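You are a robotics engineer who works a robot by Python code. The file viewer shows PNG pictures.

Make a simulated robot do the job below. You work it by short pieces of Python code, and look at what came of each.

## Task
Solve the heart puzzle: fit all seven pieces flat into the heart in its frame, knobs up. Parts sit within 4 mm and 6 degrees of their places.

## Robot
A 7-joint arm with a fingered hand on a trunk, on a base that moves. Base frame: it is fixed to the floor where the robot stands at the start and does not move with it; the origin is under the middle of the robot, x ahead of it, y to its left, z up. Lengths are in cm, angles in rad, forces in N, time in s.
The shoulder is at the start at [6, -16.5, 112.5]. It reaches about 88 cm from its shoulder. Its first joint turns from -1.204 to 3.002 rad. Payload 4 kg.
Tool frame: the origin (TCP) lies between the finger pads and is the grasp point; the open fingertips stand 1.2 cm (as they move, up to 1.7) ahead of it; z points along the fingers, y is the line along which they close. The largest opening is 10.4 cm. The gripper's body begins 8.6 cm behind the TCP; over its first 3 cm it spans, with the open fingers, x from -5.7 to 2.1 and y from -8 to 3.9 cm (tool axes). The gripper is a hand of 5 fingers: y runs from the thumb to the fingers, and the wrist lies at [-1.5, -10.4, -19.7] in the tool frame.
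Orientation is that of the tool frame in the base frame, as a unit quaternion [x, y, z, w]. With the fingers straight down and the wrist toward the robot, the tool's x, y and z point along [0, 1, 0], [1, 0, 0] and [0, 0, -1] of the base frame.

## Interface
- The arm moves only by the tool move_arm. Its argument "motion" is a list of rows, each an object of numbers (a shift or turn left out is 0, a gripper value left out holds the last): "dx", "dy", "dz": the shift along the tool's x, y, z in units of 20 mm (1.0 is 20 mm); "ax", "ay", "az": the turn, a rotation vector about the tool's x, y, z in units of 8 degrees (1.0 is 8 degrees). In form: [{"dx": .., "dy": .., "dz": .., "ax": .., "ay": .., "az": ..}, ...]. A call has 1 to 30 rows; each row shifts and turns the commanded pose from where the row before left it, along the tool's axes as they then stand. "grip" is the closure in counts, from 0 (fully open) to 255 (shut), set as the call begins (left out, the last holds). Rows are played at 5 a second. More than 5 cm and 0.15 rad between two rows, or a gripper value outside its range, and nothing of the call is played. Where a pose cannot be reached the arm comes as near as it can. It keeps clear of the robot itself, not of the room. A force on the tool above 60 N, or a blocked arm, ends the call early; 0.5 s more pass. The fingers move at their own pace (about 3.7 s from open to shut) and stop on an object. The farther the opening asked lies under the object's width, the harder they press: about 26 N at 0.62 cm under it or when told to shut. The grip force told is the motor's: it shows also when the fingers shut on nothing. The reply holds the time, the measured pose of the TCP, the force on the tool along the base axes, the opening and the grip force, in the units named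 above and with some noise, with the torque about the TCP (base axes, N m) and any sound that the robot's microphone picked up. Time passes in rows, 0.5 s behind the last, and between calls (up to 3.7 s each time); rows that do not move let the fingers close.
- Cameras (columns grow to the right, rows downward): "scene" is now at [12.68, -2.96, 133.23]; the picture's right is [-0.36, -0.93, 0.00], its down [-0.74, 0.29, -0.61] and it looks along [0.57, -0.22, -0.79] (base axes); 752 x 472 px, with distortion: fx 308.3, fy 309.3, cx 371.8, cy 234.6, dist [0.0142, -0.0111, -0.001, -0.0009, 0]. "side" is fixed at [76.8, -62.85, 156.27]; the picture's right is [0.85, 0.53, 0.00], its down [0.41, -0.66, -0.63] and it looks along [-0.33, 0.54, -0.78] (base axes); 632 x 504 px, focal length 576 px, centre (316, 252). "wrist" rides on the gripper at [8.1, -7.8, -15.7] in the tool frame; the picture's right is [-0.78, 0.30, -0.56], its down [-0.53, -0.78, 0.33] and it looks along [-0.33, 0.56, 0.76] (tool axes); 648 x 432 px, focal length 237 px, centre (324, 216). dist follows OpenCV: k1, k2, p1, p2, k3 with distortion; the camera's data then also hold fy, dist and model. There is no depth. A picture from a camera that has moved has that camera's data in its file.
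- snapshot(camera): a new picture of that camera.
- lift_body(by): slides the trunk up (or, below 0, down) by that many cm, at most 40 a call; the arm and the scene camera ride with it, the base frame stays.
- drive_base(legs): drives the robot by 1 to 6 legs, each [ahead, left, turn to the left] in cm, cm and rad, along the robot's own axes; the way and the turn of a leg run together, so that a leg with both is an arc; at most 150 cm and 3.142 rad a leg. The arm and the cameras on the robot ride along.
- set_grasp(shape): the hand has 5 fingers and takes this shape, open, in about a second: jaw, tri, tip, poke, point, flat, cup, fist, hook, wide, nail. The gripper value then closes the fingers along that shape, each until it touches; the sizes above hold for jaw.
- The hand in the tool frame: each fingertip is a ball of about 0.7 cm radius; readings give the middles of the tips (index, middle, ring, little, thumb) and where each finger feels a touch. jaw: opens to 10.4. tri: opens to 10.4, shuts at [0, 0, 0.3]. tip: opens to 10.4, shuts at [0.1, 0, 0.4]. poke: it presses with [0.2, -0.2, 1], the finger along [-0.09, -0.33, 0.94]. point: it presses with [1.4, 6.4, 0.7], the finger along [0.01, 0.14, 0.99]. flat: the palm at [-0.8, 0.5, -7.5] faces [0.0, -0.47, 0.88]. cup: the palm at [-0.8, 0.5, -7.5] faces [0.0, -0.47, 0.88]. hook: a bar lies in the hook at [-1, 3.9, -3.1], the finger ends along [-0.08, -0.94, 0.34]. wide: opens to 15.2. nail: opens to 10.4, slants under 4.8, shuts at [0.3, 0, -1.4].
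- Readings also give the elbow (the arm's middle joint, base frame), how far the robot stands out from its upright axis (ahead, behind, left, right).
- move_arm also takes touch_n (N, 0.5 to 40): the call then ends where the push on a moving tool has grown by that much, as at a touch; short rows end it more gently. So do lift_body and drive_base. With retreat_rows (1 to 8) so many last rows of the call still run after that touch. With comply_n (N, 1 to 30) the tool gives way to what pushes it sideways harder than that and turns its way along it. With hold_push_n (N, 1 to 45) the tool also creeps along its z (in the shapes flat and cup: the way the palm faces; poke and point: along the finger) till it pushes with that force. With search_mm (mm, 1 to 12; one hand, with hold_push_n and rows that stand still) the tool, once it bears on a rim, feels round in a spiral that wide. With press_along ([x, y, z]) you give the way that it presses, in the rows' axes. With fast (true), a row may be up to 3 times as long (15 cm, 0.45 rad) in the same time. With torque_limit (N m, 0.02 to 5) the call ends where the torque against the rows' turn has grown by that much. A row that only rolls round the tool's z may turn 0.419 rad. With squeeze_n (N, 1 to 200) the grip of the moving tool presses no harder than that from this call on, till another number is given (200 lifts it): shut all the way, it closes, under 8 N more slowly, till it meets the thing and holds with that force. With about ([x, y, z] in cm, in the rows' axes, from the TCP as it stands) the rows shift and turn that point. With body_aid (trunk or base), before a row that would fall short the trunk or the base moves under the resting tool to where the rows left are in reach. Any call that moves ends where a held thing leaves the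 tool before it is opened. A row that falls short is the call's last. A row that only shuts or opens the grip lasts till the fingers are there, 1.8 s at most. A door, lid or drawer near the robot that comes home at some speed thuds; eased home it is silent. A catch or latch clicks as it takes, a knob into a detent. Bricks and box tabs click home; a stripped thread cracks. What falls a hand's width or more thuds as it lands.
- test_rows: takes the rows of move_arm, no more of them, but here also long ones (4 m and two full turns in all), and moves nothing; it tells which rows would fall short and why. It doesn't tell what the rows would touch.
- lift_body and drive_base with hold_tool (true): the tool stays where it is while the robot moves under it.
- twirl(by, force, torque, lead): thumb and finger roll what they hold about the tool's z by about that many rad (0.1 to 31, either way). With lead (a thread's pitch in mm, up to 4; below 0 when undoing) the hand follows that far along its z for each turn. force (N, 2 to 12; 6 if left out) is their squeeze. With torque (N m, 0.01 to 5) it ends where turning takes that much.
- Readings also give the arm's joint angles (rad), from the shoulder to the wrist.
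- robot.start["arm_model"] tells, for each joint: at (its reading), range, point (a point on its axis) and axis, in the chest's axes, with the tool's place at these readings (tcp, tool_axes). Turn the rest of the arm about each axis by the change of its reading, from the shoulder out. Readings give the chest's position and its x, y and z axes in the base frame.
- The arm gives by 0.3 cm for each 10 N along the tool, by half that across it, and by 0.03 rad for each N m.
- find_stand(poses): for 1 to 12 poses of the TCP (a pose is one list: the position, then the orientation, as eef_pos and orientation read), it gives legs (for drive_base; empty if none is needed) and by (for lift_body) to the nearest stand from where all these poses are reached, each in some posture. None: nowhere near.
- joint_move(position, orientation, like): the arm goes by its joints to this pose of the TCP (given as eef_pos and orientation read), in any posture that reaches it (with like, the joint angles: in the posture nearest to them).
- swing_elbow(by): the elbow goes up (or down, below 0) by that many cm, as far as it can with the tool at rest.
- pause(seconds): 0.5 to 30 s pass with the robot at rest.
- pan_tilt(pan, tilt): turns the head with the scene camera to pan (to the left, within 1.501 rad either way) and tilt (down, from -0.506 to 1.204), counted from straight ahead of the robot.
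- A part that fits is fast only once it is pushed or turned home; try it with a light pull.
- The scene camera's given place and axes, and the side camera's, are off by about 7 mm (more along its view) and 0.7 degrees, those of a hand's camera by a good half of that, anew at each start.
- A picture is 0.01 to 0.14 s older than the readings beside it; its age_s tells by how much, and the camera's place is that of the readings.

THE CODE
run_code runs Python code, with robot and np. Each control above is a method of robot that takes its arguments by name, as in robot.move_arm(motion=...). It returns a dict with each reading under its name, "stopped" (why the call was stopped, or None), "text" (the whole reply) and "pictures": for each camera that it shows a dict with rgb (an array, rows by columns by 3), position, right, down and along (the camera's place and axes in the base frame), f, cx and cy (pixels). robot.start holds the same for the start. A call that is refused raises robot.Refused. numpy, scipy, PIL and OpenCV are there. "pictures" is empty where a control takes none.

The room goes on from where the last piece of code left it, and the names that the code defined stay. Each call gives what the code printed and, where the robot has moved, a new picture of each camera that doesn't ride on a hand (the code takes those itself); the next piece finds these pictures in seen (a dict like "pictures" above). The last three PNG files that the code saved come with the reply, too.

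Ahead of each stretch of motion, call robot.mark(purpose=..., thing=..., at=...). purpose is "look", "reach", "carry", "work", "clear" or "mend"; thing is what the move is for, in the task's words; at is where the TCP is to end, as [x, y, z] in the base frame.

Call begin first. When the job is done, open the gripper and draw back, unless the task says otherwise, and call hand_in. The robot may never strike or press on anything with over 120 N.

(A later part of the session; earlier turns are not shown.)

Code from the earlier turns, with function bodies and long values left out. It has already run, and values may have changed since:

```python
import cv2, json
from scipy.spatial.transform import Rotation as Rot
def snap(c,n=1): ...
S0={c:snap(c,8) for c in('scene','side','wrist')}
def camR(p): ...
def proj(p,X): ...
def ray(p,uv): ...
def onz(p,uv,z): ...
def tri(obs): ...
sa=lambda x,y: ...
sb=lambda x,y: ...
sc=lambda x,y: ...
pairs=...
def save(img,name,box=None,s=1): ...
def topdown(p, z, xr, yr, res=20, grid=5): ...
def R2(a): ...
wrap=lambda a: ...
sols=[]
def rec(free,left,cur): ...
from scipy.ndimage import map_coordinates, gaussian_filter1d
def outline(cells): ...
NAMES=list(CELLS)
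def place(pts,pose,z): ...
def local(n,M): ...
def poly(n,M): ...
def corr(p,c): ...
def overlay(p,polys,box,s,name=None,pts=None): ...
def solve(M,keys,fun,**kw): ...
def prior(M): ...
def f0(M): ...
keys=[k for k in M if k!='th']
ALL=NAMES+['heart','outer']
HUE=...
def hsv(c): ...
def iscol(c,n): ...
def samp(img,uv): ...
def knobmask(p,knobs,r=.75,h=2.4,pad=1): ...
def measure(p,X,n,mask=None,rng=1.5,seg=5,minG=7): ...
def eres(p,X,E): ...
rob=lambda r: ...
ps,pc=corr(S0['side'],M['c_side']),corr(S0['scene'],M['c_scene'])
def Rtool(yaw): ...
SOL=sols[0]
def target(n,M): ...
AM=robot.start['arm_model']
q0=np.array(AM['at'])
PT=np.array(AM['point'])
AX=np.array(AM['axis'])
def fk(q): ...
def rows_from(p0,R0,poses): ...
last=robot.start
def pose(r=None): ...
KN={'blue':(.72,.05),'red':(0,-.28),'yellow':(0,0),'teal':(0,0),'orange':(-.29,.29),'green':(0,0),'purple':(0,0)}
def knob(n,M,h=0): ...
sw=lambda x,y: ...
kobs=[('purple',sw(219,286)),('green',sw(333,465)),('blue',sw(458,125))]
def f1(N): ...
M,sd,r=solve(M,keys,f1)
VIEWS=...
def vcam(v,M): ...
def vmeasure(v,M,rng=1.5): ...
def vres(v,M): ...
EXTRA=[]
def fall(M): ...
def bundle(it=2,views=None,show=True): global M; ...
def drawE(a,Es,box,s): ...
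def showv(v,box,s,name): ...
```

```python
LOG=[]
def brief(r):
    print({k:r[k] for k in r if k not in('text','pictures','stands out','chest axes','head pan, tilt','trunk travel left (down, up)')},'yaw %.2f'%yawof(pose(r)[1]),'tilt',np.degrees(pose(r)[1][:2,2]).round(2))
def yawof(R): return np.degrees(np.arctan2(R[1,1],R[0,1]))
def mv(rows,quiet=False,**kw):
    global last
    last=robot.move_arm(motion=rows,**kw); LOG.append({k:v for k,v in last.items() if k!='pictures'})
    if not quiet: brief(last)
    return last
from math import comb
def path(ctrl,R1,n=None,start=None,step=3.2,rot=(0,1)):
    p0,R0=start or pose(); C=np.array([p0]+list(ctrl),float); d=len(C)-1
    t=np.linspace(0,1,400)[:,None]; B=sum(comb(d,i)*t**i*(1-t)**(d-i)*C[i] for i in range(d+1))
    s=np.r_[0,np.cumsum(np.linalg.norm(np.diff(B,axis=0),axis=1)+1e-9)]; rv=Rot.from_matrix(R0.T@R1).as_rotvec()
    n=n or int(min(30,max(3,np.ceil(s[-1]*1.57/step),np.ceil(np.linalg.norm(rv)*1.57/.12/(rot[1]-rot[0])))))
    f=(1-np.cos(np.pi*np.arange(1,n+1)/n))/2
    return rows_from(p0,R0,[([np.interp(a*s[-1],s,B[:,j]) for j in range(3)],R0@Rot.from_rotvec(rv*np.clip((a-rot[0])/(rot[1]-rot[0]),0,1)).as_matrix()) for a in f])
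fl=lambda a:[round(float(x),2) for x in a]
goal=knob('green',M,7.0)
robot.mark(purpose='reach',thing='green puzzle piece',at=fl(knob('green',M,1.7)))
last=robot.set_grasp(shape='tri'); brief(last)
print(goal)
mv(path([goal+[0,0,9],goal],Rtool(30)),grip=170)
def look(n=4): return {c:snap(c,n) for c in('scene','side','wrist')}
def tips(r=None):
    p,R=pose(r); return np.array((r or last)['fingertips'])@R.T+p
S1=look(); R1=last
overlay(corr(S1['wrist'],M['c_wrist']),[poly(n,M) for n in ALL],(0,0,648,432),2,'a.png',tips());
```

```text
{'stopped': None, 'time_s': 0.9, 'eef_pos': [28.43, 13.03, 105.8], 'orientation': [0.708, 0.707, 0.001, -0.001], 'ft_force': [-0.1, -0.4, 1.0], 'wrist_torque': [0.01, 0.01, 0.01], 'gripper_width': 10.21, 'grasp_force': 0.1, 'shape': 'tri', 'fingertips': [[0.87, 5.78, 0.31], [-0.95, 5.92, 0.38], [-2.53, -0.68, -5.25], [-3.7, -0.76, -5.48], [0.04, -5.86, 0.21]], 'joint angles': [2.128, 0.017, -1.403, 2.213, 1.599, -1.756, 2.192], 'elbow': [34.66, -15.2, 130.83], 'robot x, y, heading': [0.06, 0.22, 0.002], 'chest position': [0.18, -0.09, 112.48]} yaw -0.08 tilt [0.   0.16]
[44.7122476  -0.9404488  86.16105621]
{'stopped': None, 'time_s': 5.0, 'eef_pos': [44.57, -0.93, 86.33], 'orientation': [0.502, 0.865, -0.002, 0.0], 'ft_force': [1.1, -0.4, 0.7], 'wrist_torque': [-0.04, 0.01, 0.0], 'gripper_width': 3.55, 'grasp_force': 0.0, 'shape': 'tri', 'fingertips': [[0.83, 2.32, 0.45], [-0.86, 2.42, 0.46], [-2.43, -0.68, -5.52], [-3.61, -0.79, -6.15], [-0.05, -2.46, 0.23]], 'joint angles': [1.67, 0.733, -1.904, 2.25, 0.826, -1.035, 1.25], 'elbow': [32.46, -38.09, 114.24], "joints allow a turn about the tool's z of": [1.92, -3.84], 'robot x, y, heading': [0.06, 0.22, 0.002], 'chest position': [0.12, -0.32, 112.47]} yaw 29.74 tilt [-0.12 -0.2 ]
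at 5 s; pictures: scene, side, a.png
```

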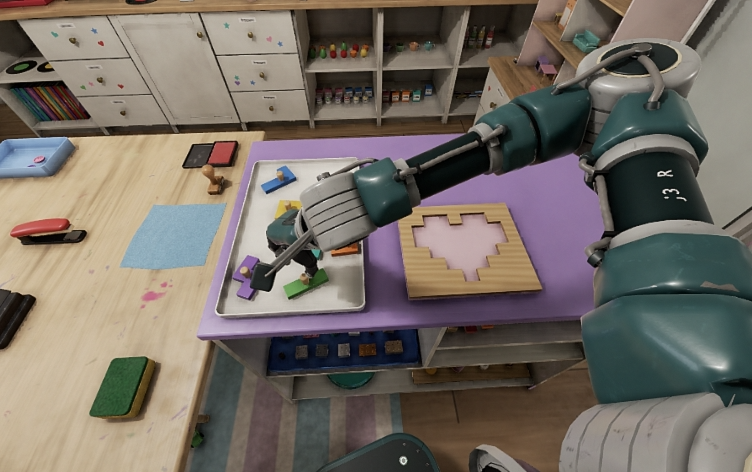

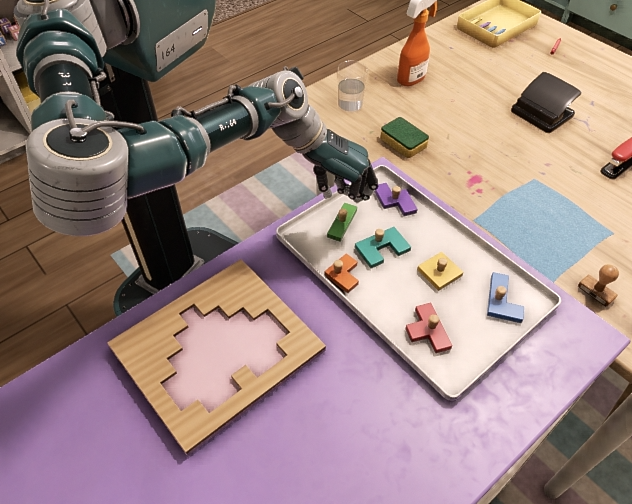

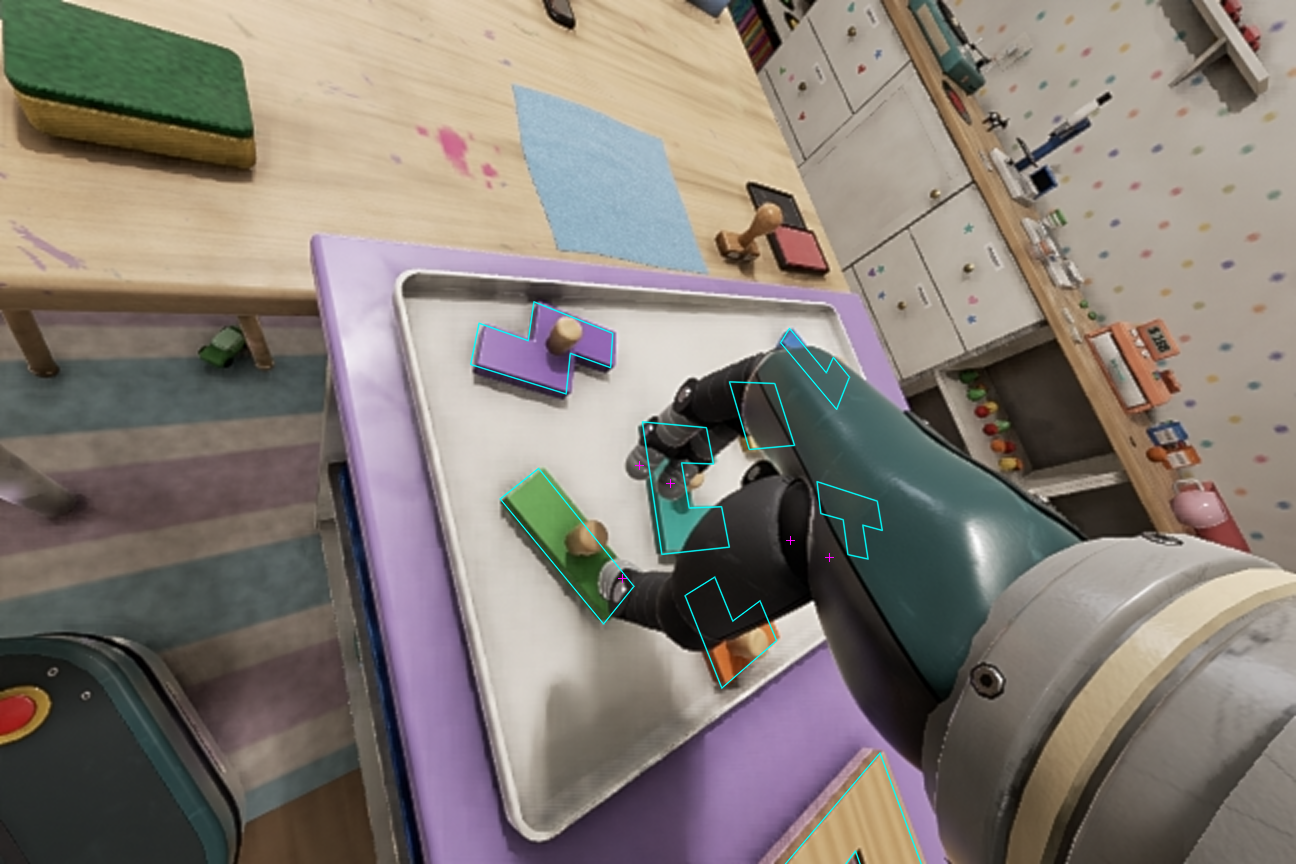

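```python
def addview(p,cam,objs):
    v=dict(cam=cam,p=p,objs=objs)
    if cam!='side': v['key']='v%d'%len(VIEWS); M[v['key']]=np.zeros(6)
    VIEWS.append(v); return v
v=addview(S1['wrist'],'wrist',['purple','green','teal','orange','outer'])
bundle()
def tipview(p,r,c,half,s,n=(0,1,4)):
    T=tips(r)[list(n)]; u=proj(p,T.mean(0))[0].astype(int); box=(max(0,u[0]-half),max(0,u[1]-half),max(0,u[0]-half)+2*half,max(0,u[1]-half)+2*half)
    t=np.linspace(0,2*np.pi,30)[:,None]; cs=[]
    for X in T:
        d=X-p['position'];d/=np.linalg.norm(d);e=np.cross(d,[0,0,1]);e/=np.linalg.norm(e);cs.append(X+.7*(np.cos(t)*e+np.sin(t)*np.cross(d,e)))
    q=dict(p);q['rgb']=255*(p['rgb']/255)**.7
    print(c,box,s)
    return overlay(q,cs,box,s)
save(tipview(corr(S1['wrist'],M['c_wrist']),R1,'wrist',60,8),'a.png')
save(tipview(corr(S1['side'],M['c_side']),R1,'side',40,11),'b.png')
save(tipview(corr(S0['scene'],M['c_scene']),robot.start,'scene',130,4,(0,1,2,3,4)),'c.png')
print(S0['scene']['position'],S1['scene']['position'],S0['scene']['along'],S1['scene']['along'])
for S,r in((S0,robot.start),(S1,R1)):
    p,R=pose(r); print(R.T@(S['wrist']['position']-p),(camR(S['wrist'])@R).round(4))
print([robot.snapshot(camera='wrist')['pictures']['wrist']['position'] for i in range(3)])
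```

```text
pitch [2.79] [0.01]
gp [0.08] [0.01]
gf [0.07] [0.01]
zp [79.34] [0.27]
zf [79.59] [0.27]
fw [12.53] [0.05]
fh [10.97] [0.04]
heart [ 42.53 -33.73 -17.85] [0.2  0.24 0.16]
blue [74.21 -1.46 15.31] [0.19 0.19 0.46]
red [ 67.86 -12.66  48.06] [0.19 0.2  0.36]
yellow [ 64.24  -1.89 -23.3 ] [0.18 0.18 0.61]
teal [ 52.38  -1.7  -29.59] [0.17 0.17 0.32]
orange [ 49.46 -11.68 -12.72] [0.18 0.19 0.51]
green [44.7  -1.18  8.2 ] [0.17 0.17 0.25]
purple [50.28  9.11 49.73] [0.17 0.16 0.27]
c_side [-0.2  -0.19 -0.26 -0.41  0.36 -0.18] [0.28 0.26 0.4  0.09 0.13 0.13]
c_scene [-0.42  0.09  1.36 -0.57 -0.28  0.18] [0.22 0.21 0.29 0.1  0.13 0.13]
c_wrist [ 0.2   0.12 -0.04 -0.09 -0.04 -0.11] [0.19 0.17 0.25 0.13 0.14 0.14]
b_side [-0.04  0.11] [0.08 0.08]
b_scene [-0.01  0.08] [0.07 0.07]
b_wrist [ 0.01 -0.07] [0.08 0.08]
v2 [ 0.02  0.01 -0.02  0.05 -0.02  0.19] [0.06 0.06 0.06 0.1  0.1  0.09]
v3 [-0.   -0.    0.02 -0.07  0.01 -0.22] [0.06 0.06 0.06 0.1  0.1  0.09]
side {'blue': (9, 0.05), 'red': (19, 0.07), 'yellow': (16, 0.07), 'teal': (21, 0.07), 'orange': (14, 0.1), 'green': (12, 1.11), 'purple': (11, 0.15), 'heart': (67, 0.07), 'outer': (36, 0.04)}
scene {'blue': (8, 0.28), 'red': (9, 0.1), 'yellow': (9, 0.07), 'teal': (15, 0.11), 'orange': (10, 0.06), 'green': (14, 0.08), 'purple': (13, 0.2), 'heart': (37, 0.11), 'outer': (22, 0.12)}
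wrist {'purple': (10, 0.21), 'green': (8, 0.35), 'blue': (5, 0.1), 'teal': (7, 0.08), 'outer': (9, 0.05)}
wrist {'purple': (30, 0.17), 'green': (21, 0.11), 'teal': (11, 0.31), 'orange': (4, 0.1), 'outer': (4, 0.04)}
wrist (np.int64(260), np.int64(192), np.int64(380), np.int64(312)) 8
side (np.int64(307), np.int64(153), np.int64(387), np.int64(233)) 11
scene (np.int64(21), np.int64(173), np.int64(281), np.int64(433)) 4
[ 12.68  -2.96 133.23] [ 12.74  -3.17 133.11] [ 0.5671 -0.2199 -0.7938] [ 0.5667 -0.2186 -0.7944]
[  8.28119677  -7.79388587 -15.6873109 ] [[-0.7762  0.2957 -0.5568]
 [-0.5348 -0.7767  0.3329]
 [-0.334   0.5562  0.761 ]]
[  8.19191978  -7.63276771 -15.59016701] [[-0.7752  0.295  -0.5586]
 [-0.5355 -0.776   0.3332]
 [-0.3352  0.5574  0.7595]]
[array([ 33.91,   2.45, 101.93]), array([ 33.91,   2.45, 101.93]), array([ 33.91,   2.45, 101.93])]
at 5 s; pictures: a.png, b.png, c.png
```

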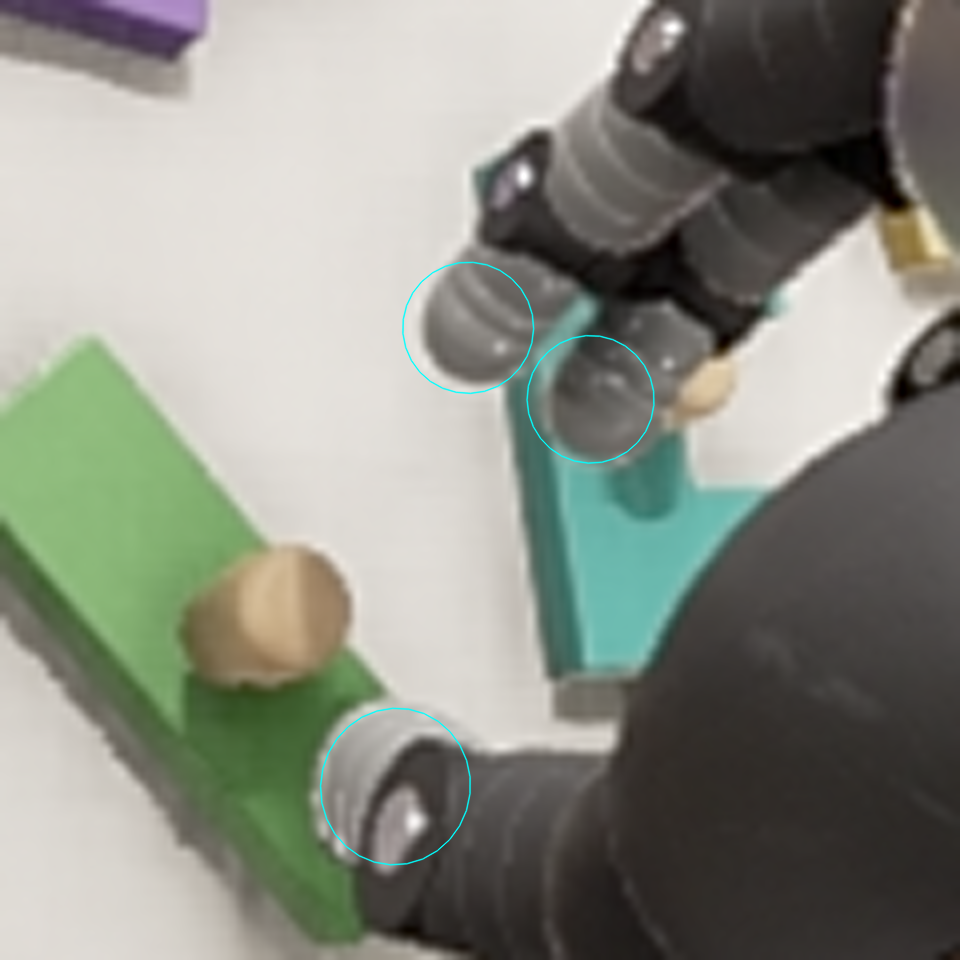

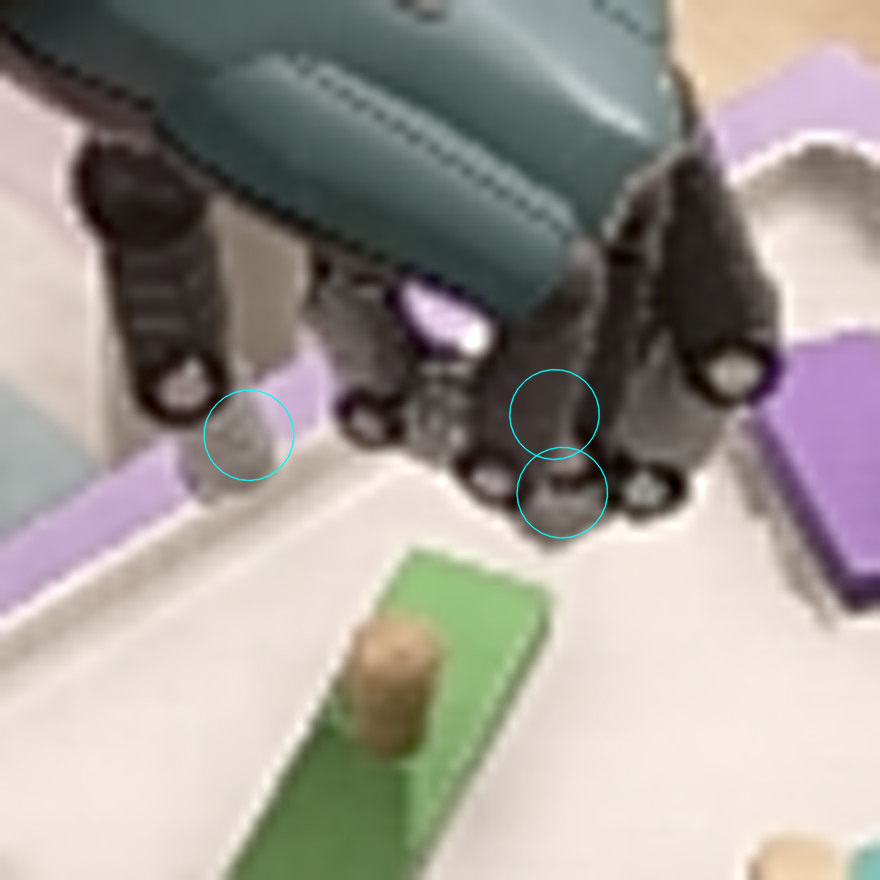

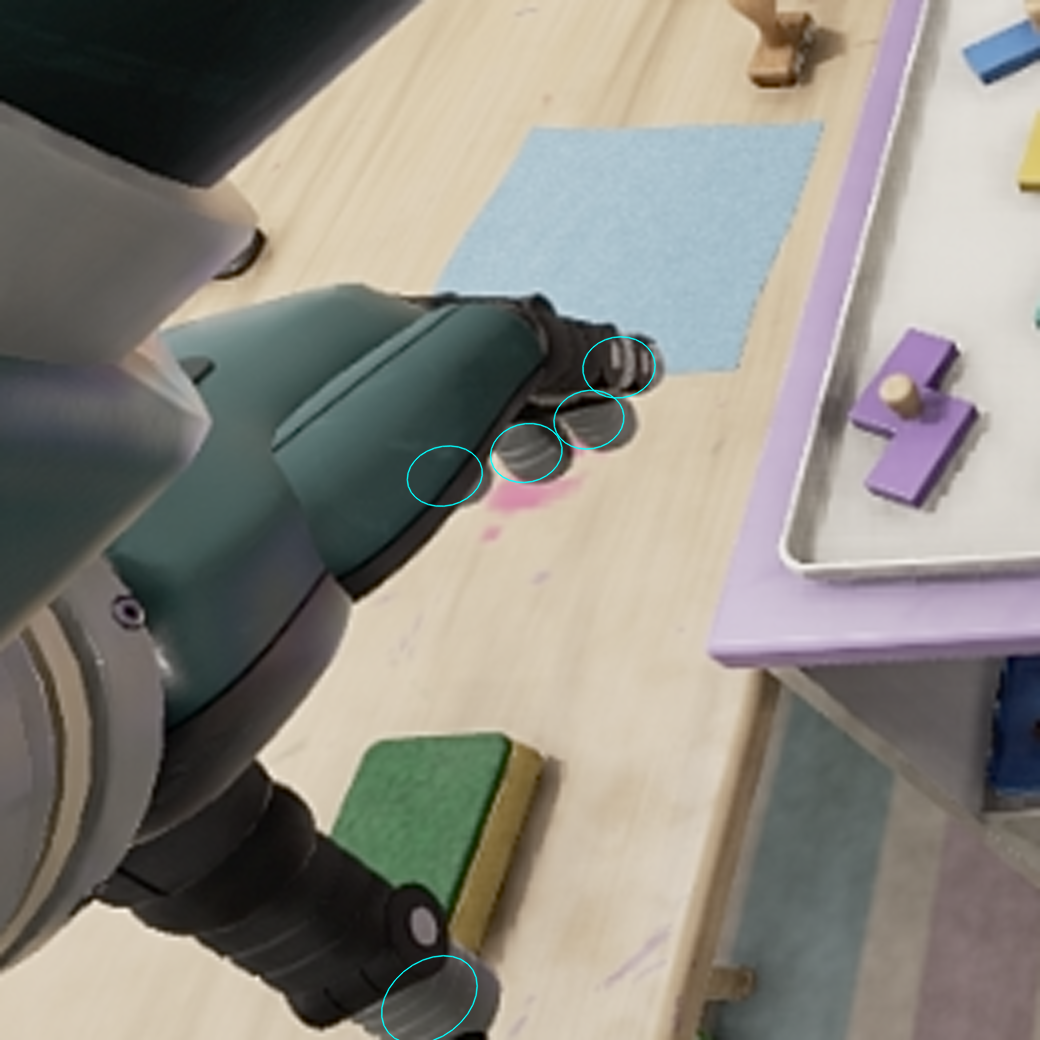

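```python
RM=Rot.from_matrix(np.array([camR(S['wrist'])@pose(r)[1] for S,r in((S0,robot.start),(S1,R1))])).mean().as_matrix()
MOUNT=np.array([8.1,-7.8,-15.7])
M['tipoff']=np.zeros(3); M['iw']=np.zeros(4)
def ctool(pw,M_=None):
    M_=M_ or M
    R=camR(pw).T@RM; return pw['position']-R@(MOUNT-M_['tipoff']),R
def cam(p,c,M_=None):
    M_=M_ or M
    q=corr(p,M_['c_'+c])
    if c=='wrist':
        i=M_['iw']; q['f']=p['f']+i[0]; q['cx']=p['cx']+i[1]; q['cy']=p['cy']+i[2]; q['dist']=np.array([i[3]/100,0,0,0,0])
    return q
def vcam(v,M):
    p=cam(v['p'],v['cam'],M)
    return corr(p,M[v['key']]) if 'key' in v else p
_measure=measure
def measure(p,X,n,mask=None,rng=1.5,**kw):
    E=_measure(p,X,n,mask,rng,**kw)
    if len(E)==0 or n not in NAMES: return E
    w=eres(p,X,E)-eres(p,X-[0,0,1.0],E)      # width of the side face in px
    return E[(w<.4)|(w>2.6)]
z=lambda b,s,x,y:np.array([b[0]+(x+.5)/s-.5,b[1]+(y+.5)/s-.5])
TOBS=[(S1,R1,'wrist',0,z((260,192),8,483,325),.8),(S1,R1,'wrist',1,z((260,192),8,607,402),.8),(S1,R1,'wrist',4,z((260,192),8,394,783),1.),
(S1,R1,'side',4,z((307,153),11,228,455),.7),(S1,R1,'side',1,z((307,153),11,556,503),.6),
(S0,robot.start,'scene',0,z((21,173),4,630,367),1.),(S0,robot.start,'scene',1,z((21,173),4,602,422),1.),(S0,robot.start,'scene',2,z((21,173),4,535,455),1.)]
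def ftips(M):
    o=[M['tipoff']/.3,M['iw']/[1,.5,.5,.5]]
    for S,r,c,i,u,s in TOBS:
        p,R=ctool(S['wrist'],M); o.append((proj(cam(S[c],c,M),p+R@r['fingertips'][i])[0]-u)/s)
    return np.concatenate(o)
EXTRA=[ftips]
addview(S1['scene'],'scene',['heart','outer','blue','green'])
bundle(); print(ftips(M).round(1))
p,R=ctool(S1['wrist']); print(p,yawof(R),np.degrees(R[:2,2]),R1['eef_pos'],ctool(S0['wrist'])[0],robot.start['eef_pos'])
showv(VIEWS[3],(220,135,400,350),5,'a.png')
```

```text
pitch [2.94] [0.01]
gp [0.09] [0.01]
gf [0.06] [0.01]
zp [78.34] [0.21]
zf [78.66] [0.21]
fw [13.19] [0.05]
fh [11.55] [0.04]
heart [ 42.69 -34.55 -17.45] [0.18 0.2  0.16]
blue [76.03 -0.24 16.89] [0.17 0.17 0.75]
red [ 69.2  -12.15  48.43] [0.15 0.16 0.46]
yellow [ 65.29  -0.81 -22.79] [0.14 0.15 0.71]
teal [ 52.8   -0.71 -29.26] [0.15 0.14 0.39]
orange [ 49.78 -11.28 -11.9 ] [0.15 0.15 0.64]
green [44.68 -0.25  8.54] [0.15 0.14 0.26]
purple [50.52 10.66 50.06] [0.15 0.14 0.29]
c_side [ 0.43  0.02 -4.53 -0.46  0.17 -0.51] [0.26 0.24 0.39 0.1  0.12 0.14]
c_scene [ 0.02  0.48 -1.26 -0.46 -0.86 -0.23] [0.2  0.18 0.28 0.09 0.13 0.13]
c_wrist [-0.36 -0.49 -0.2  -0.08 -0.37 -0.32] [0.17 0.15 0.22 0.16 0.16 0.14]
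b_side [-0.06  0.07] [0.08 0.08]
b_scene [0.04 0.06] [0.07 0.07]
b_wrist [ 0.06 -0.12] [0.09 0.09]
v2 [-0.08  0.01 -0.12 -0.2  -0.12  0.12] [0.06 0.06 0.06 0.09 0.1  0.1 ]
v3 [-0.03 -0.06  0.09  0.22 -0.07 -0.16] [0.05 0.05 0.06 0.1  0.1  0.1 ]
tipoff [0.31 0.39 0.68] [0.15 0.14 0.2 ]
iw [-4.74  0.58 -0.07 -0.27] [0.8  0.46 0.46 0.32]
v4 [0.01 0.01 0.09 0.01 0.03 0.04] [0.05 0.05 0.04 0.04 0.04 0.05]
side {'blue': (3, 0.05), 'red': (13, 0.03), 'yellow': (12, 0.07), 'teal': (17, 0.12), 'orange': (10, 0.1), 'green': (6, 0.52), 'purple': (7, 0.16), 'heart': (67, 0.07), 'outer': (36, 0.05)}
scene {'blue': (8, 0.11), 'red': (4, 0.11), 'yellow': (7, 0.12), 'teal': (6, 0.12), 'orange': (6, 0.26), 'green': (6, 0.16), 'purple': (7, 0.42), 'heart': (37, 0.09), 'outer': (21, 0.16)}
wrist {'purple': (5, 0.37), 'green': (3, 0.26), 'blue': (2, 0.42), 'teal': (7, 0.11), 'outer': (10, 0.27)}
wrist {'purple': (26, 0.09), 'green': (21, 0.1), 'teal': (8, 0.35), 'orange': (4, 0.12), 'outer': (5, 0.12)}
scene {'heart': (37, 0.11), 'outer': (25, 0.15), 'blue': (7, 0.12), 'green': (5, 0.1)}
[  1.    1.3   2.3  -4.7   1.2  -0.1  -0.5   0.3   2.   -1.2   0.5   2.8
  -2.2   4.2   0.7   0.3   2.  -27.4  18.8  -2.5   0.2  28.3 -15.4]
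[44.87346487 -0.31536683 85.54555888] 29.748771866405818 [-0.05145511 -0.21793924] [44.57, -0.93, 86.33] [ 28.80209065  13.57053386 105.0993885 ] [28.42, 13.07, 105.81]
at 5 s; pictures: a.png
```

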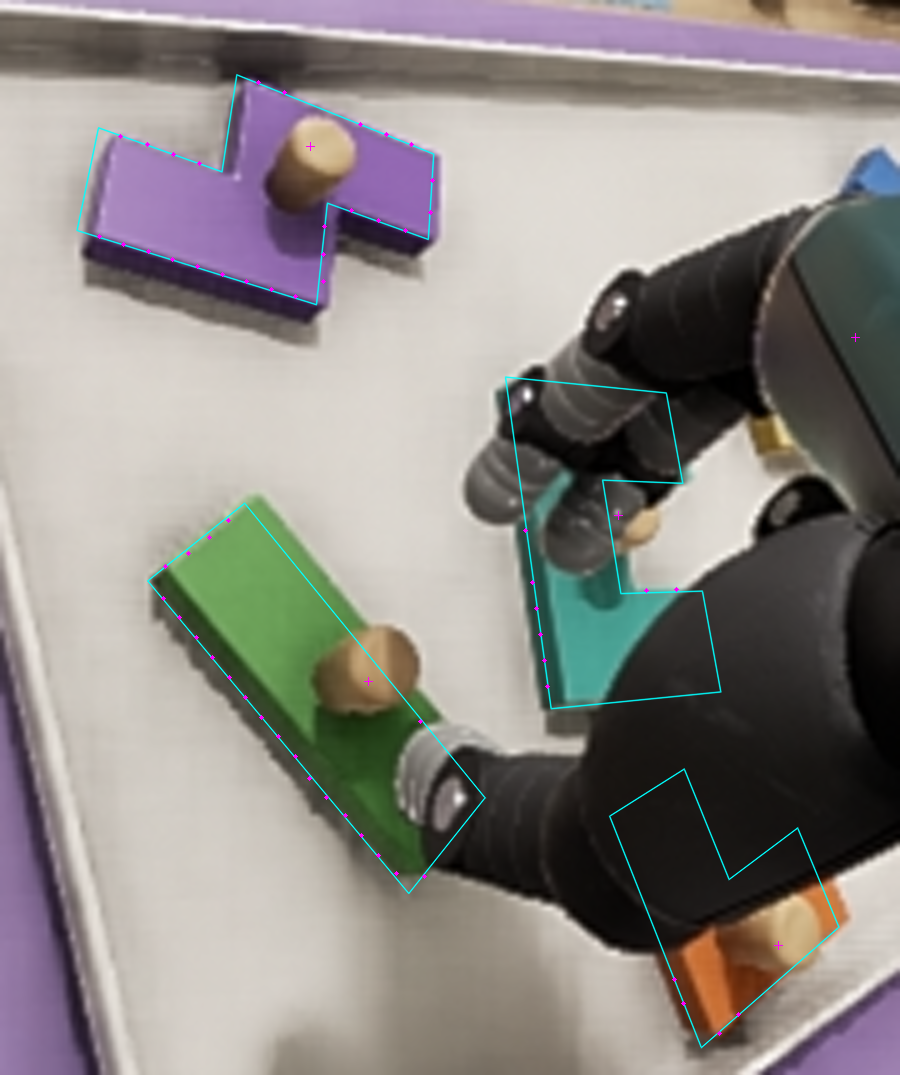

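```python
print((proj(S0['scene'],tips(robot.start))-[21,173])*4)
w1=lambda x,y:z((220,135),5,x,y)
pk1={'purple':[w1(112,133),w1(247,78),w1(441,156),w1(437,236),w1(328,304),w1(97,232)],'green':[w1(162,566),w1(259,493)],'teal':[w1(566,703)]}
for k in('c_side','c_scene','c_wrist','tipoff','iw','v2','v3','v4'): M[k]=M[k]*0
M.update({k:np.array(v,float) for k,v in {'pitch':[2.8],'zp':[80.],'zf':[80.3],'fw':[12.5],'fh':[11.],'heart':[42.3,-34.3,-18],'blue':[74.0,-2.2,15],'red':[67.4,-13.2,48],'yellow':[63.8,-2.5,-22],'teal':[52.1,-2.3,-30],'orange':[49.1,-12.2,-11],'green':[44.3,-1.5,7],'purple':[49.7,8.5,50]}.items()})
def f2(N):
    o=[f1(N),N['v3']/.1]; p=vcam(VIEWS[3],N)
    for n,us in pk1.items():
        U=proj(p,poly(n,N))
        for u in us: d=U-u; o.append(d[np.argmin((d**2).sum(1))]/.5)
    return np.concatenate(o)
M,sd,r=solve(M,keys+['v3'],f2); print(np.abs(r.fun).max())
TOBS=TOBS[:5]
bundle(); print(ftips(M).round(1))
p,R=ctool(S1['wrist']); print(p,yawof(R),np.degrees(R[:2,2]),R1['eef_pos'],ctool(S0['wrist'])[0],robot.start['eef_pos'])
showv(VIEWS[3],(220,135,400,350),5,'a.png')
p,R=ctool(S0['wrist']); print((proj(cam(S0['scene'],'scene'),p+np.array(robot.start['fingertips'])@R.T)-[21,173])*4)
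```

```text
[[457.36683685 477.47286284]
 [535.74999366 455.56076315]
 [596.41665146 423.65339041]
 [626.66516576 373.39917566]
 [444.34217656 974.99730256]]
2.276522583855325
pitch [2.8] [0.01]
gp [0.09] [0.01]
gf [0.06] [0.01]
zp [79.38] [0.21]
zf [79.62] [0.21]
fw [12.57] [0.06]
fh [11.01] [0.05]
heart [ 42.77 -33.59 -17.84] [0.18 0.22 0.17]
blue [74.65 -1.26 16.27] [0.2  0.18 0.81]
red [ 68.13 -12.5   48.18] [0.18 0.18 0.45]
yellow [ 64.49  -1.69 -23.22] [0.17 0.17 0.71]
teal [ 52.62  -1.52 -29.44] [0.16 0.16 0.38]
orange [ 49.69 -11.51 -12.71] [0.16 0.17 0.56]
green [44.89 -0.85  8.23] [0.16 0.16 0.25]
purple [50.43  9.34 49.8 ] [0.16 0.16 0.27]
c_side [ 0.25 -0.2  -0.48 -0.37  0.26 -0.16] [0.26 0.23 0.43 0.1  0.12 0.14]
c_scene [-0.63  0.17  1.3  -0.37 -0.31  0.15] [0.2  0.19 0.28 0.09 0.13 0.13]
c_wrist [ 0.02  0.06 -0.44  0.14 -0.07  0.07] [0.16 0.16 0.22 0.15 0.16 0.14]
b_side [0.   0.02] [0.08 0.08]
b_scene [-0.    0.08] [0.07 0.07]
b_wrist [0.01 0.01] [0.08 0.09]
v2 [ 0.02 -0.01  0.01  0.03  0.04 -0.  ] [0.06 0.06 0.06 0.1  0.1  0.09]
v3 [-0.02  0.   -0.03  0.02 -0.04  0.05] [0.06 0.05 0.06 0.1  0.1  0.09]
tipoff [-0.06 -0.05  0.07] [0.15 0.16 0.2 ]
iw [ 0.26 -0.18  0.05  0.29] [0.84 0.46 0.46 0.32]
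v4 [0.   0.01 0.02 0.   0.01 0.01] [0.05 0.05 0.04 0.05 0.04 0.04]
side {'blue': (3, 0.11), 'red': (13, 0.02), 'yellow': (12, 0.04), 'teal': (17, 0.06), 'orange': (10, 0.1), 'green': (6, 0.17), 'purple': (7, 0.11), 'heart': (67, 0.07), 'outer': (36, 0.05)}
scene {'blue': (7, 0.07), 'red': (6, 0.03), 'yellow': (7, 0.09), 'teal': (6, 0.09), 'orange': (10, 0.06), 'green': (8, 0.09), 'purple': (10, 0.08), 'heart': (37, 0.1), 'outer': (22, 0.11)}
wrist {'purple': (5, 0.04), 'green': (3, 0.09), 'blue': (2, 0.1), 'teal': (7, 0.1), 'outer': (9, 0.04)}
wrist {'purple': (24, 0.03), 'green': (24, 0.08), 'teal': (7, 0.06), 'orange': (8, 0.17), 'outer': (7, 0.02)}
scene {'heart': (37, 0.08), 'outer': (25, 0.11), 'blue': (7, 0.08), 'green': (8, 0.08)}
[-0.2 -0.2  0.2  0.3 -0.4  0.1  0.6 -0.6  1.1 -1.4 -0.1  2.2 -0.8  1.2
 -1.  -1.   0.2]
[44.67026573 -0.84563365 86.16318275] 29.748771866405818 [-0.05145511 -0.21793924] [44.57, -0.93, 86.33] [ 28.36171607  13.20849499 105.7149615 ] [28.42, 13.07, 105.81]
[[ 450.80486994  479.80668704]
 [ 531.99983851  456.84127982]
 [ 594.56349     423.65309071]
 [ 625.09928012  371.60691713]
 [ 435.64978566 1002.79800438]]
at 5 s; pictures: a.png
```

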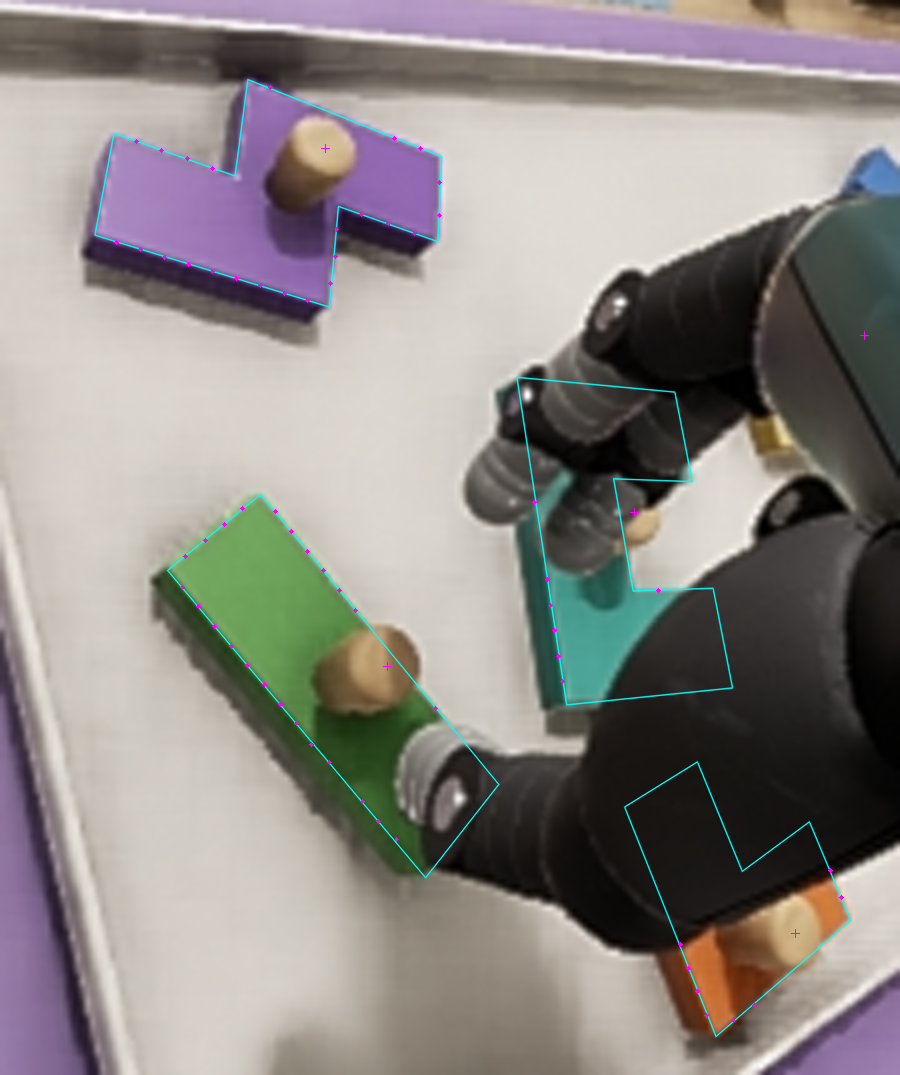

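```python
TOBS+= [(S0,robot.start,'scene',3,z((21,173),4,630,367),1.5),(S0,robot.start,'scene',2,z((21,173),4,602,422),1.5),(S0,robot.start,'scene',1,z((21,173),4,535,455),1.5)]
bundle(1,show=False); print(M['zp'],M['green'],M['tipoff'])
def now(): return ctool(robot.snapshot(camera='wrist')['pictures']['wrist'])
HG=1.7
goal=knob('green',M,HG)
mv(path([goal],Rtool(30),n=6,start=now()),touch_n=4)
S2=look(); R2_=last
p,R=ctool(S2['wrist']); print(goal,p,yawof(R),np.degrees(R[:2,2]))
pw=cam(S2['wrist'],'wrist')
overlay(pw,[poly(n,M) for n in ALL],(220,160,420,340),6,'a.png',np.r_[p+np.array(last['fingertips'])@R.T,[knob('green',M,2.05)]]);
```

```text
[79.3491699] [44.91124928 -0.79423618  8.2374161 ] [-0.04028197  0.00088059  0.07967268]
{'stopped': None, 'time_s': 7.7, 'eef_pos': [44.83, -0.86, 81.1], 'orientation': [0.498, 0.867, -0.002, 0.001], 'ft_force': [0.0, -0.5, 0.4], 'wrist_torque': [-0.01, -0.01, 0.01], 'gripper_width': 3.55, 'grasp_force': 0.1, 'shape': 'tri', 'fingertips': [[0.83, 2.32, 0.45], [-0.86, 2.42, 0.46], [-2.43, -0.68, -5.52], [-3.61, -0.79, -6.15], [-0.05, -2.46, 0.23]], 'joint angles': [1.55, 0.712, -1.953, 2.192, 0.668, -0.986, 1.285], 'elbow': [33.06, -37.26, 111.28], "joints allow a turn about the tool's z of": [1.92, -0.524], 'robot x, y, heading': [0.06, 0.22, 0.002], 'chest position': [0.24, -0.13, 112.43]} yaw 30.25 tilt [-0.01 -0.26]
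[44.91124928 -0.79423618 81.0491699 ] [44.73526884 -1.00824213 81.14114954] 30.214664681867557 [-0.15372965 -0.17999646]
at 8 s; pictures: scene, side, a.png
```

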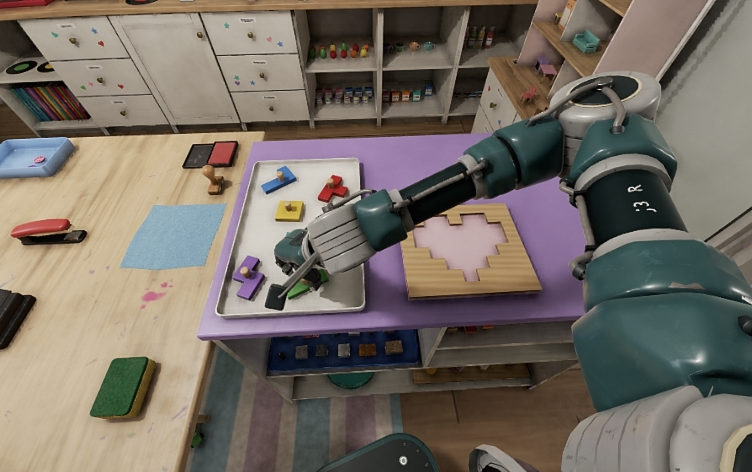

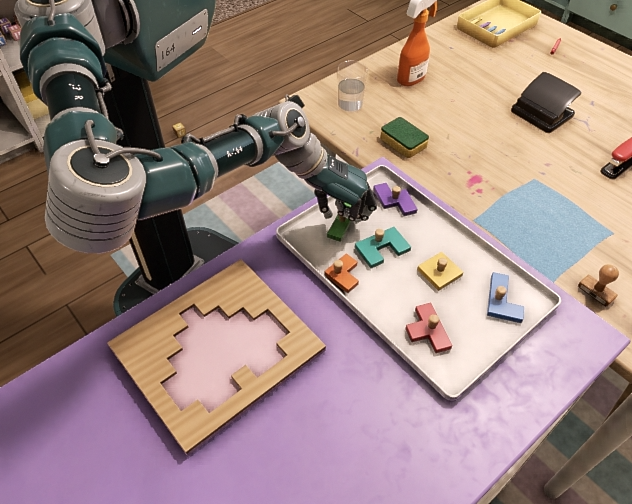

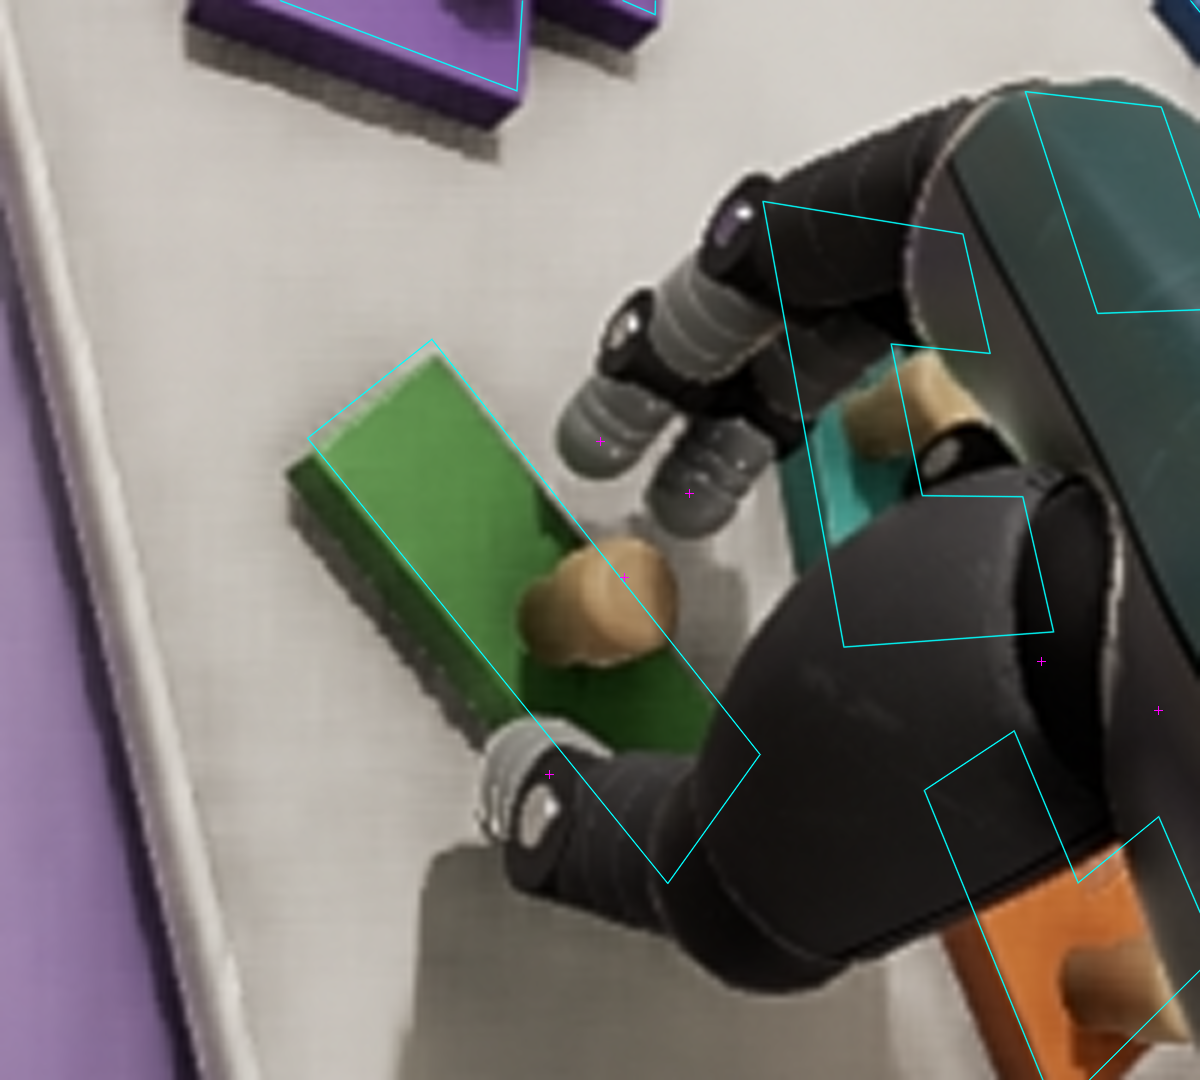

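```python
HIST=[(S0,robot.start),(S1,R1),(S2,R2_)]
RM=Rot.from_matrix(np.array([camR(S['wrist'])@pose(r)[1] for S,r in HIST])).mean().as_matrix()
MOUNT=np.array([8.13,-7.78,-15.68])
def fixw(pw,r):
    pw.setdefault('raw',{k:pw[k] for k in('position','right','down','along')})
    p,R=pose(r); R=Rot.from_matrix(np.array([R,camR(pw['raw']).T@RM])).mean().as_matrix()
    pw['position']=p+R@MOUNT; pw['right'],pw['down'],pw['along']=RM@R.T; return pw
for S,r in HIST:
    print(pose(r)[1].T@(S['wrist']['position']-pose(r)[0]),np.degrees(Rot.from_matrix(pose(r)[1].T@camR(S['wrist']).T@RM).as_rotvec()).round(2),S['scene']['position'],S['scene']['along'],S['side']['position'])
    fixw(S['wrist'],r)
SC={k:np.mean([S['scene'][k] for S,r in HIST],0) for k in('position','right','down','along')}
for S,r in HIST: S['scene'].update(SC)
def look(n=4):
    S={c:snap(c,n) for c in('scene','side','wrist')}; fixw(S['wrist'],last); S['scene']['given']=S['scene']['position']
    if np.linalg.norm(S['scene']['position']-SC['position'])<.5: S['scene'].update(SC)
    else: print('scene camera moved',S['scene']['position'])
    HIST.append((S,last)); return S
v=addview(S2['wrist'],'wrist',['purple','green','teal','orange','outer'])
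w2=lambda x,y:z((220,160),6,x,y)
pk2={'green':[w2(314,455),w2(440,355)],'purple':[w2(521,103),w2(660,23)],'orange':[w2(1120,846)]}
def f3(N):
    o=[]; p=vcam(v,N)
    for n,us in pk2.items():
        U=proj(p,poly(n,N))
        for u in us: d=U-u; o.append(d[np.argmin((d**2).sum(1))]/.3)
    return np.concatenate(o)
v['E']={}; EXTRA=[ftips,f3]
M,sd,r=solve(M,[k for k in M if k!='th'],fall,max_nfev=15)
EXTRA=[ftips]; bundle()
def vtool(v,M_=None):
    M_=M_ or M
    p=vcam(v,M_); c=M_['c_wrist']; Rn=Rot.from_rotvec(np.radians(c[3:])).as_matrix()@camR(p)
    R=Rn.T@RM; return p['position']-c[:3]@Rn-R@(MOUNT-M_['tipoff']),R
p,R=vtool(v); print(p,yawof(R),'knob base in tool',R.T@(knob('green',M)-p))
showv(v,(220,120,440,380),4,'a.png')
```

```text
[  8.28119677  -7.79388587 -15.6873109 ] [ 0.02  0.   -0.01] [ 12.68  -2.96 133.23] [ 0.5671 -0.2199 -0.7938] [ 76.8  -62.85 156.27]
[  8.19191978  -7.63276771 -15.59016701] [-0.07 -0.09 -0.02] [ 12.74  -3.17 133.11] [ 0.5667 -0.2186 -0.7944] [ 76.8  -62.85 156.27]
[  8.02778615  -7.92937537 -15.85047178] [0.05 0.09 0.03] [ 12.75  -3.17 133.21] [ 0.5667 -0.2186 -0.7944] [ 76.8  -62.85 156.27]
pitch [2.81] [0.01]
gp [0.08] [0.01]
gf [0.06] [0.01]
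zp [79.35] [0.21]
zf [79.62] [0.21]
fw [12.59] [0.05]
fh [11.03] [0.04]
heart [ 42.69 -33.78 -17.82] [0.18 0.19 0.16]
blue [74.61 -1.4  16.41] [0.16 0.16 0.8 ]
red [ 68.09 -12.65  48.22] [0.15 0.16 0.45]
yellow [ 64.43  -1.84 -23.21] [0.14 0.15 0.71]
teal [ 52.56  -1.68 -29.44] [0.14 0.14 0.37]
orange [ 49.62 -11.67 -12.12] [0.15 0.15 0.52]
green [44.8  -1.    8.14] [0.14 0.14 0.22]
purple [50.35  9.19 49.92] [0.14 0.14 0.23]
c_side [ 0.2  -0.2  -0.68 -0.42  0.21 -0.16] [0.25 0.22 0.38 0.1  0.12 0.14]
c_scene [-0.49  0.23  1.15 -0.33 -0.32  0.1 ] [0.19 0.17 0.27 0.09 0.13 0.13]
c_wrist [ 0.02  0.03 -0.56  0.04 -0.01 -0.  ] [0.16 0.14 0.21 0.14 0.15 0.13]
b_side [-0.01  0.01] [0.08 0.08]
b_scene [-0.02  0.09] [0.07 0.07]
b_wrist [ 0.01 -0.  ] [0.08 0.08]
v2 [ 0.01 -0.01  0.    0.06 -0.01  0.04] [0.06 0.06 0.06 0.09 0.09 0.08]
v3 [-0.02  0.04  0.1   0.11 -0.06  0.05] [0.05 0.05 0.04 0.09 0.09 0.08]
tipoff [-0.08 -0.03  0.16] [0.14 0.14 0.2 ]
iw [ 0.35 -0.04 -0.08  0.39] [0.76 0.46 0.45 0.31]
v4 [ 0.04  0.    0.11 -0.04  0.05  0.03] [0.05 0.05 0.04 0.05 0.04 0.04]
v5 [-0.   -0.03 -0.14 -0.16  0.06 -0.07] [0.05 0.05 0.05 0.09 0.1  0.09]
side {'blue': (3, 0.06), 'red': (13, 0.02), 'yellow': (12, 0.04), 'teal': (17, 0.05), 'orange': (10, 0.09), 'green': (6, 0.17), 'purple': (7, 0.12), 'heart': (67, 0.06), 'outer': (36, 0.05)}
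scene {'blue': (7, 0.06), 'red': (6, 0.04), 'yellow': (7, 0.11), 'teal': (6, 0.08), 'orange': (10, 0.12), 'green': (8, 0.04), 'purple': (10, 0.08), 'heart': (37, 0.11), 'outer': (22, 0.17)}
wrist {'purple': (5, 0.06), 'green': (3, 0.15), 'blue': (2, 0.16), 'teal': (7, 0.13), 'outer': (9, 0.03)}
wrist {'purple': (24, 0.05), 'green': (25, 0.09), 'teal': (7, 0.14), 'orange': (8, 0.13), 'outer': (7, 0.08)}
scene {'heart': (37, 0.09), 'outer': (25, 0.1), 'blue': (7, 0.02), 'green': (7, 0.1)}
wrist {'purple': (30, 0.07), 'green': (19, 0.06), 'teal': (4, 0.35), 'orange': (5, 1.59), 'outer': (1, 3.48)}
[44.74825776 -0.97660493 81.05558912] 30.18364749401933 knob base in tool [-0.03892093  0.04136016  1.70088547]
at 8 s; pictures: a.png
```

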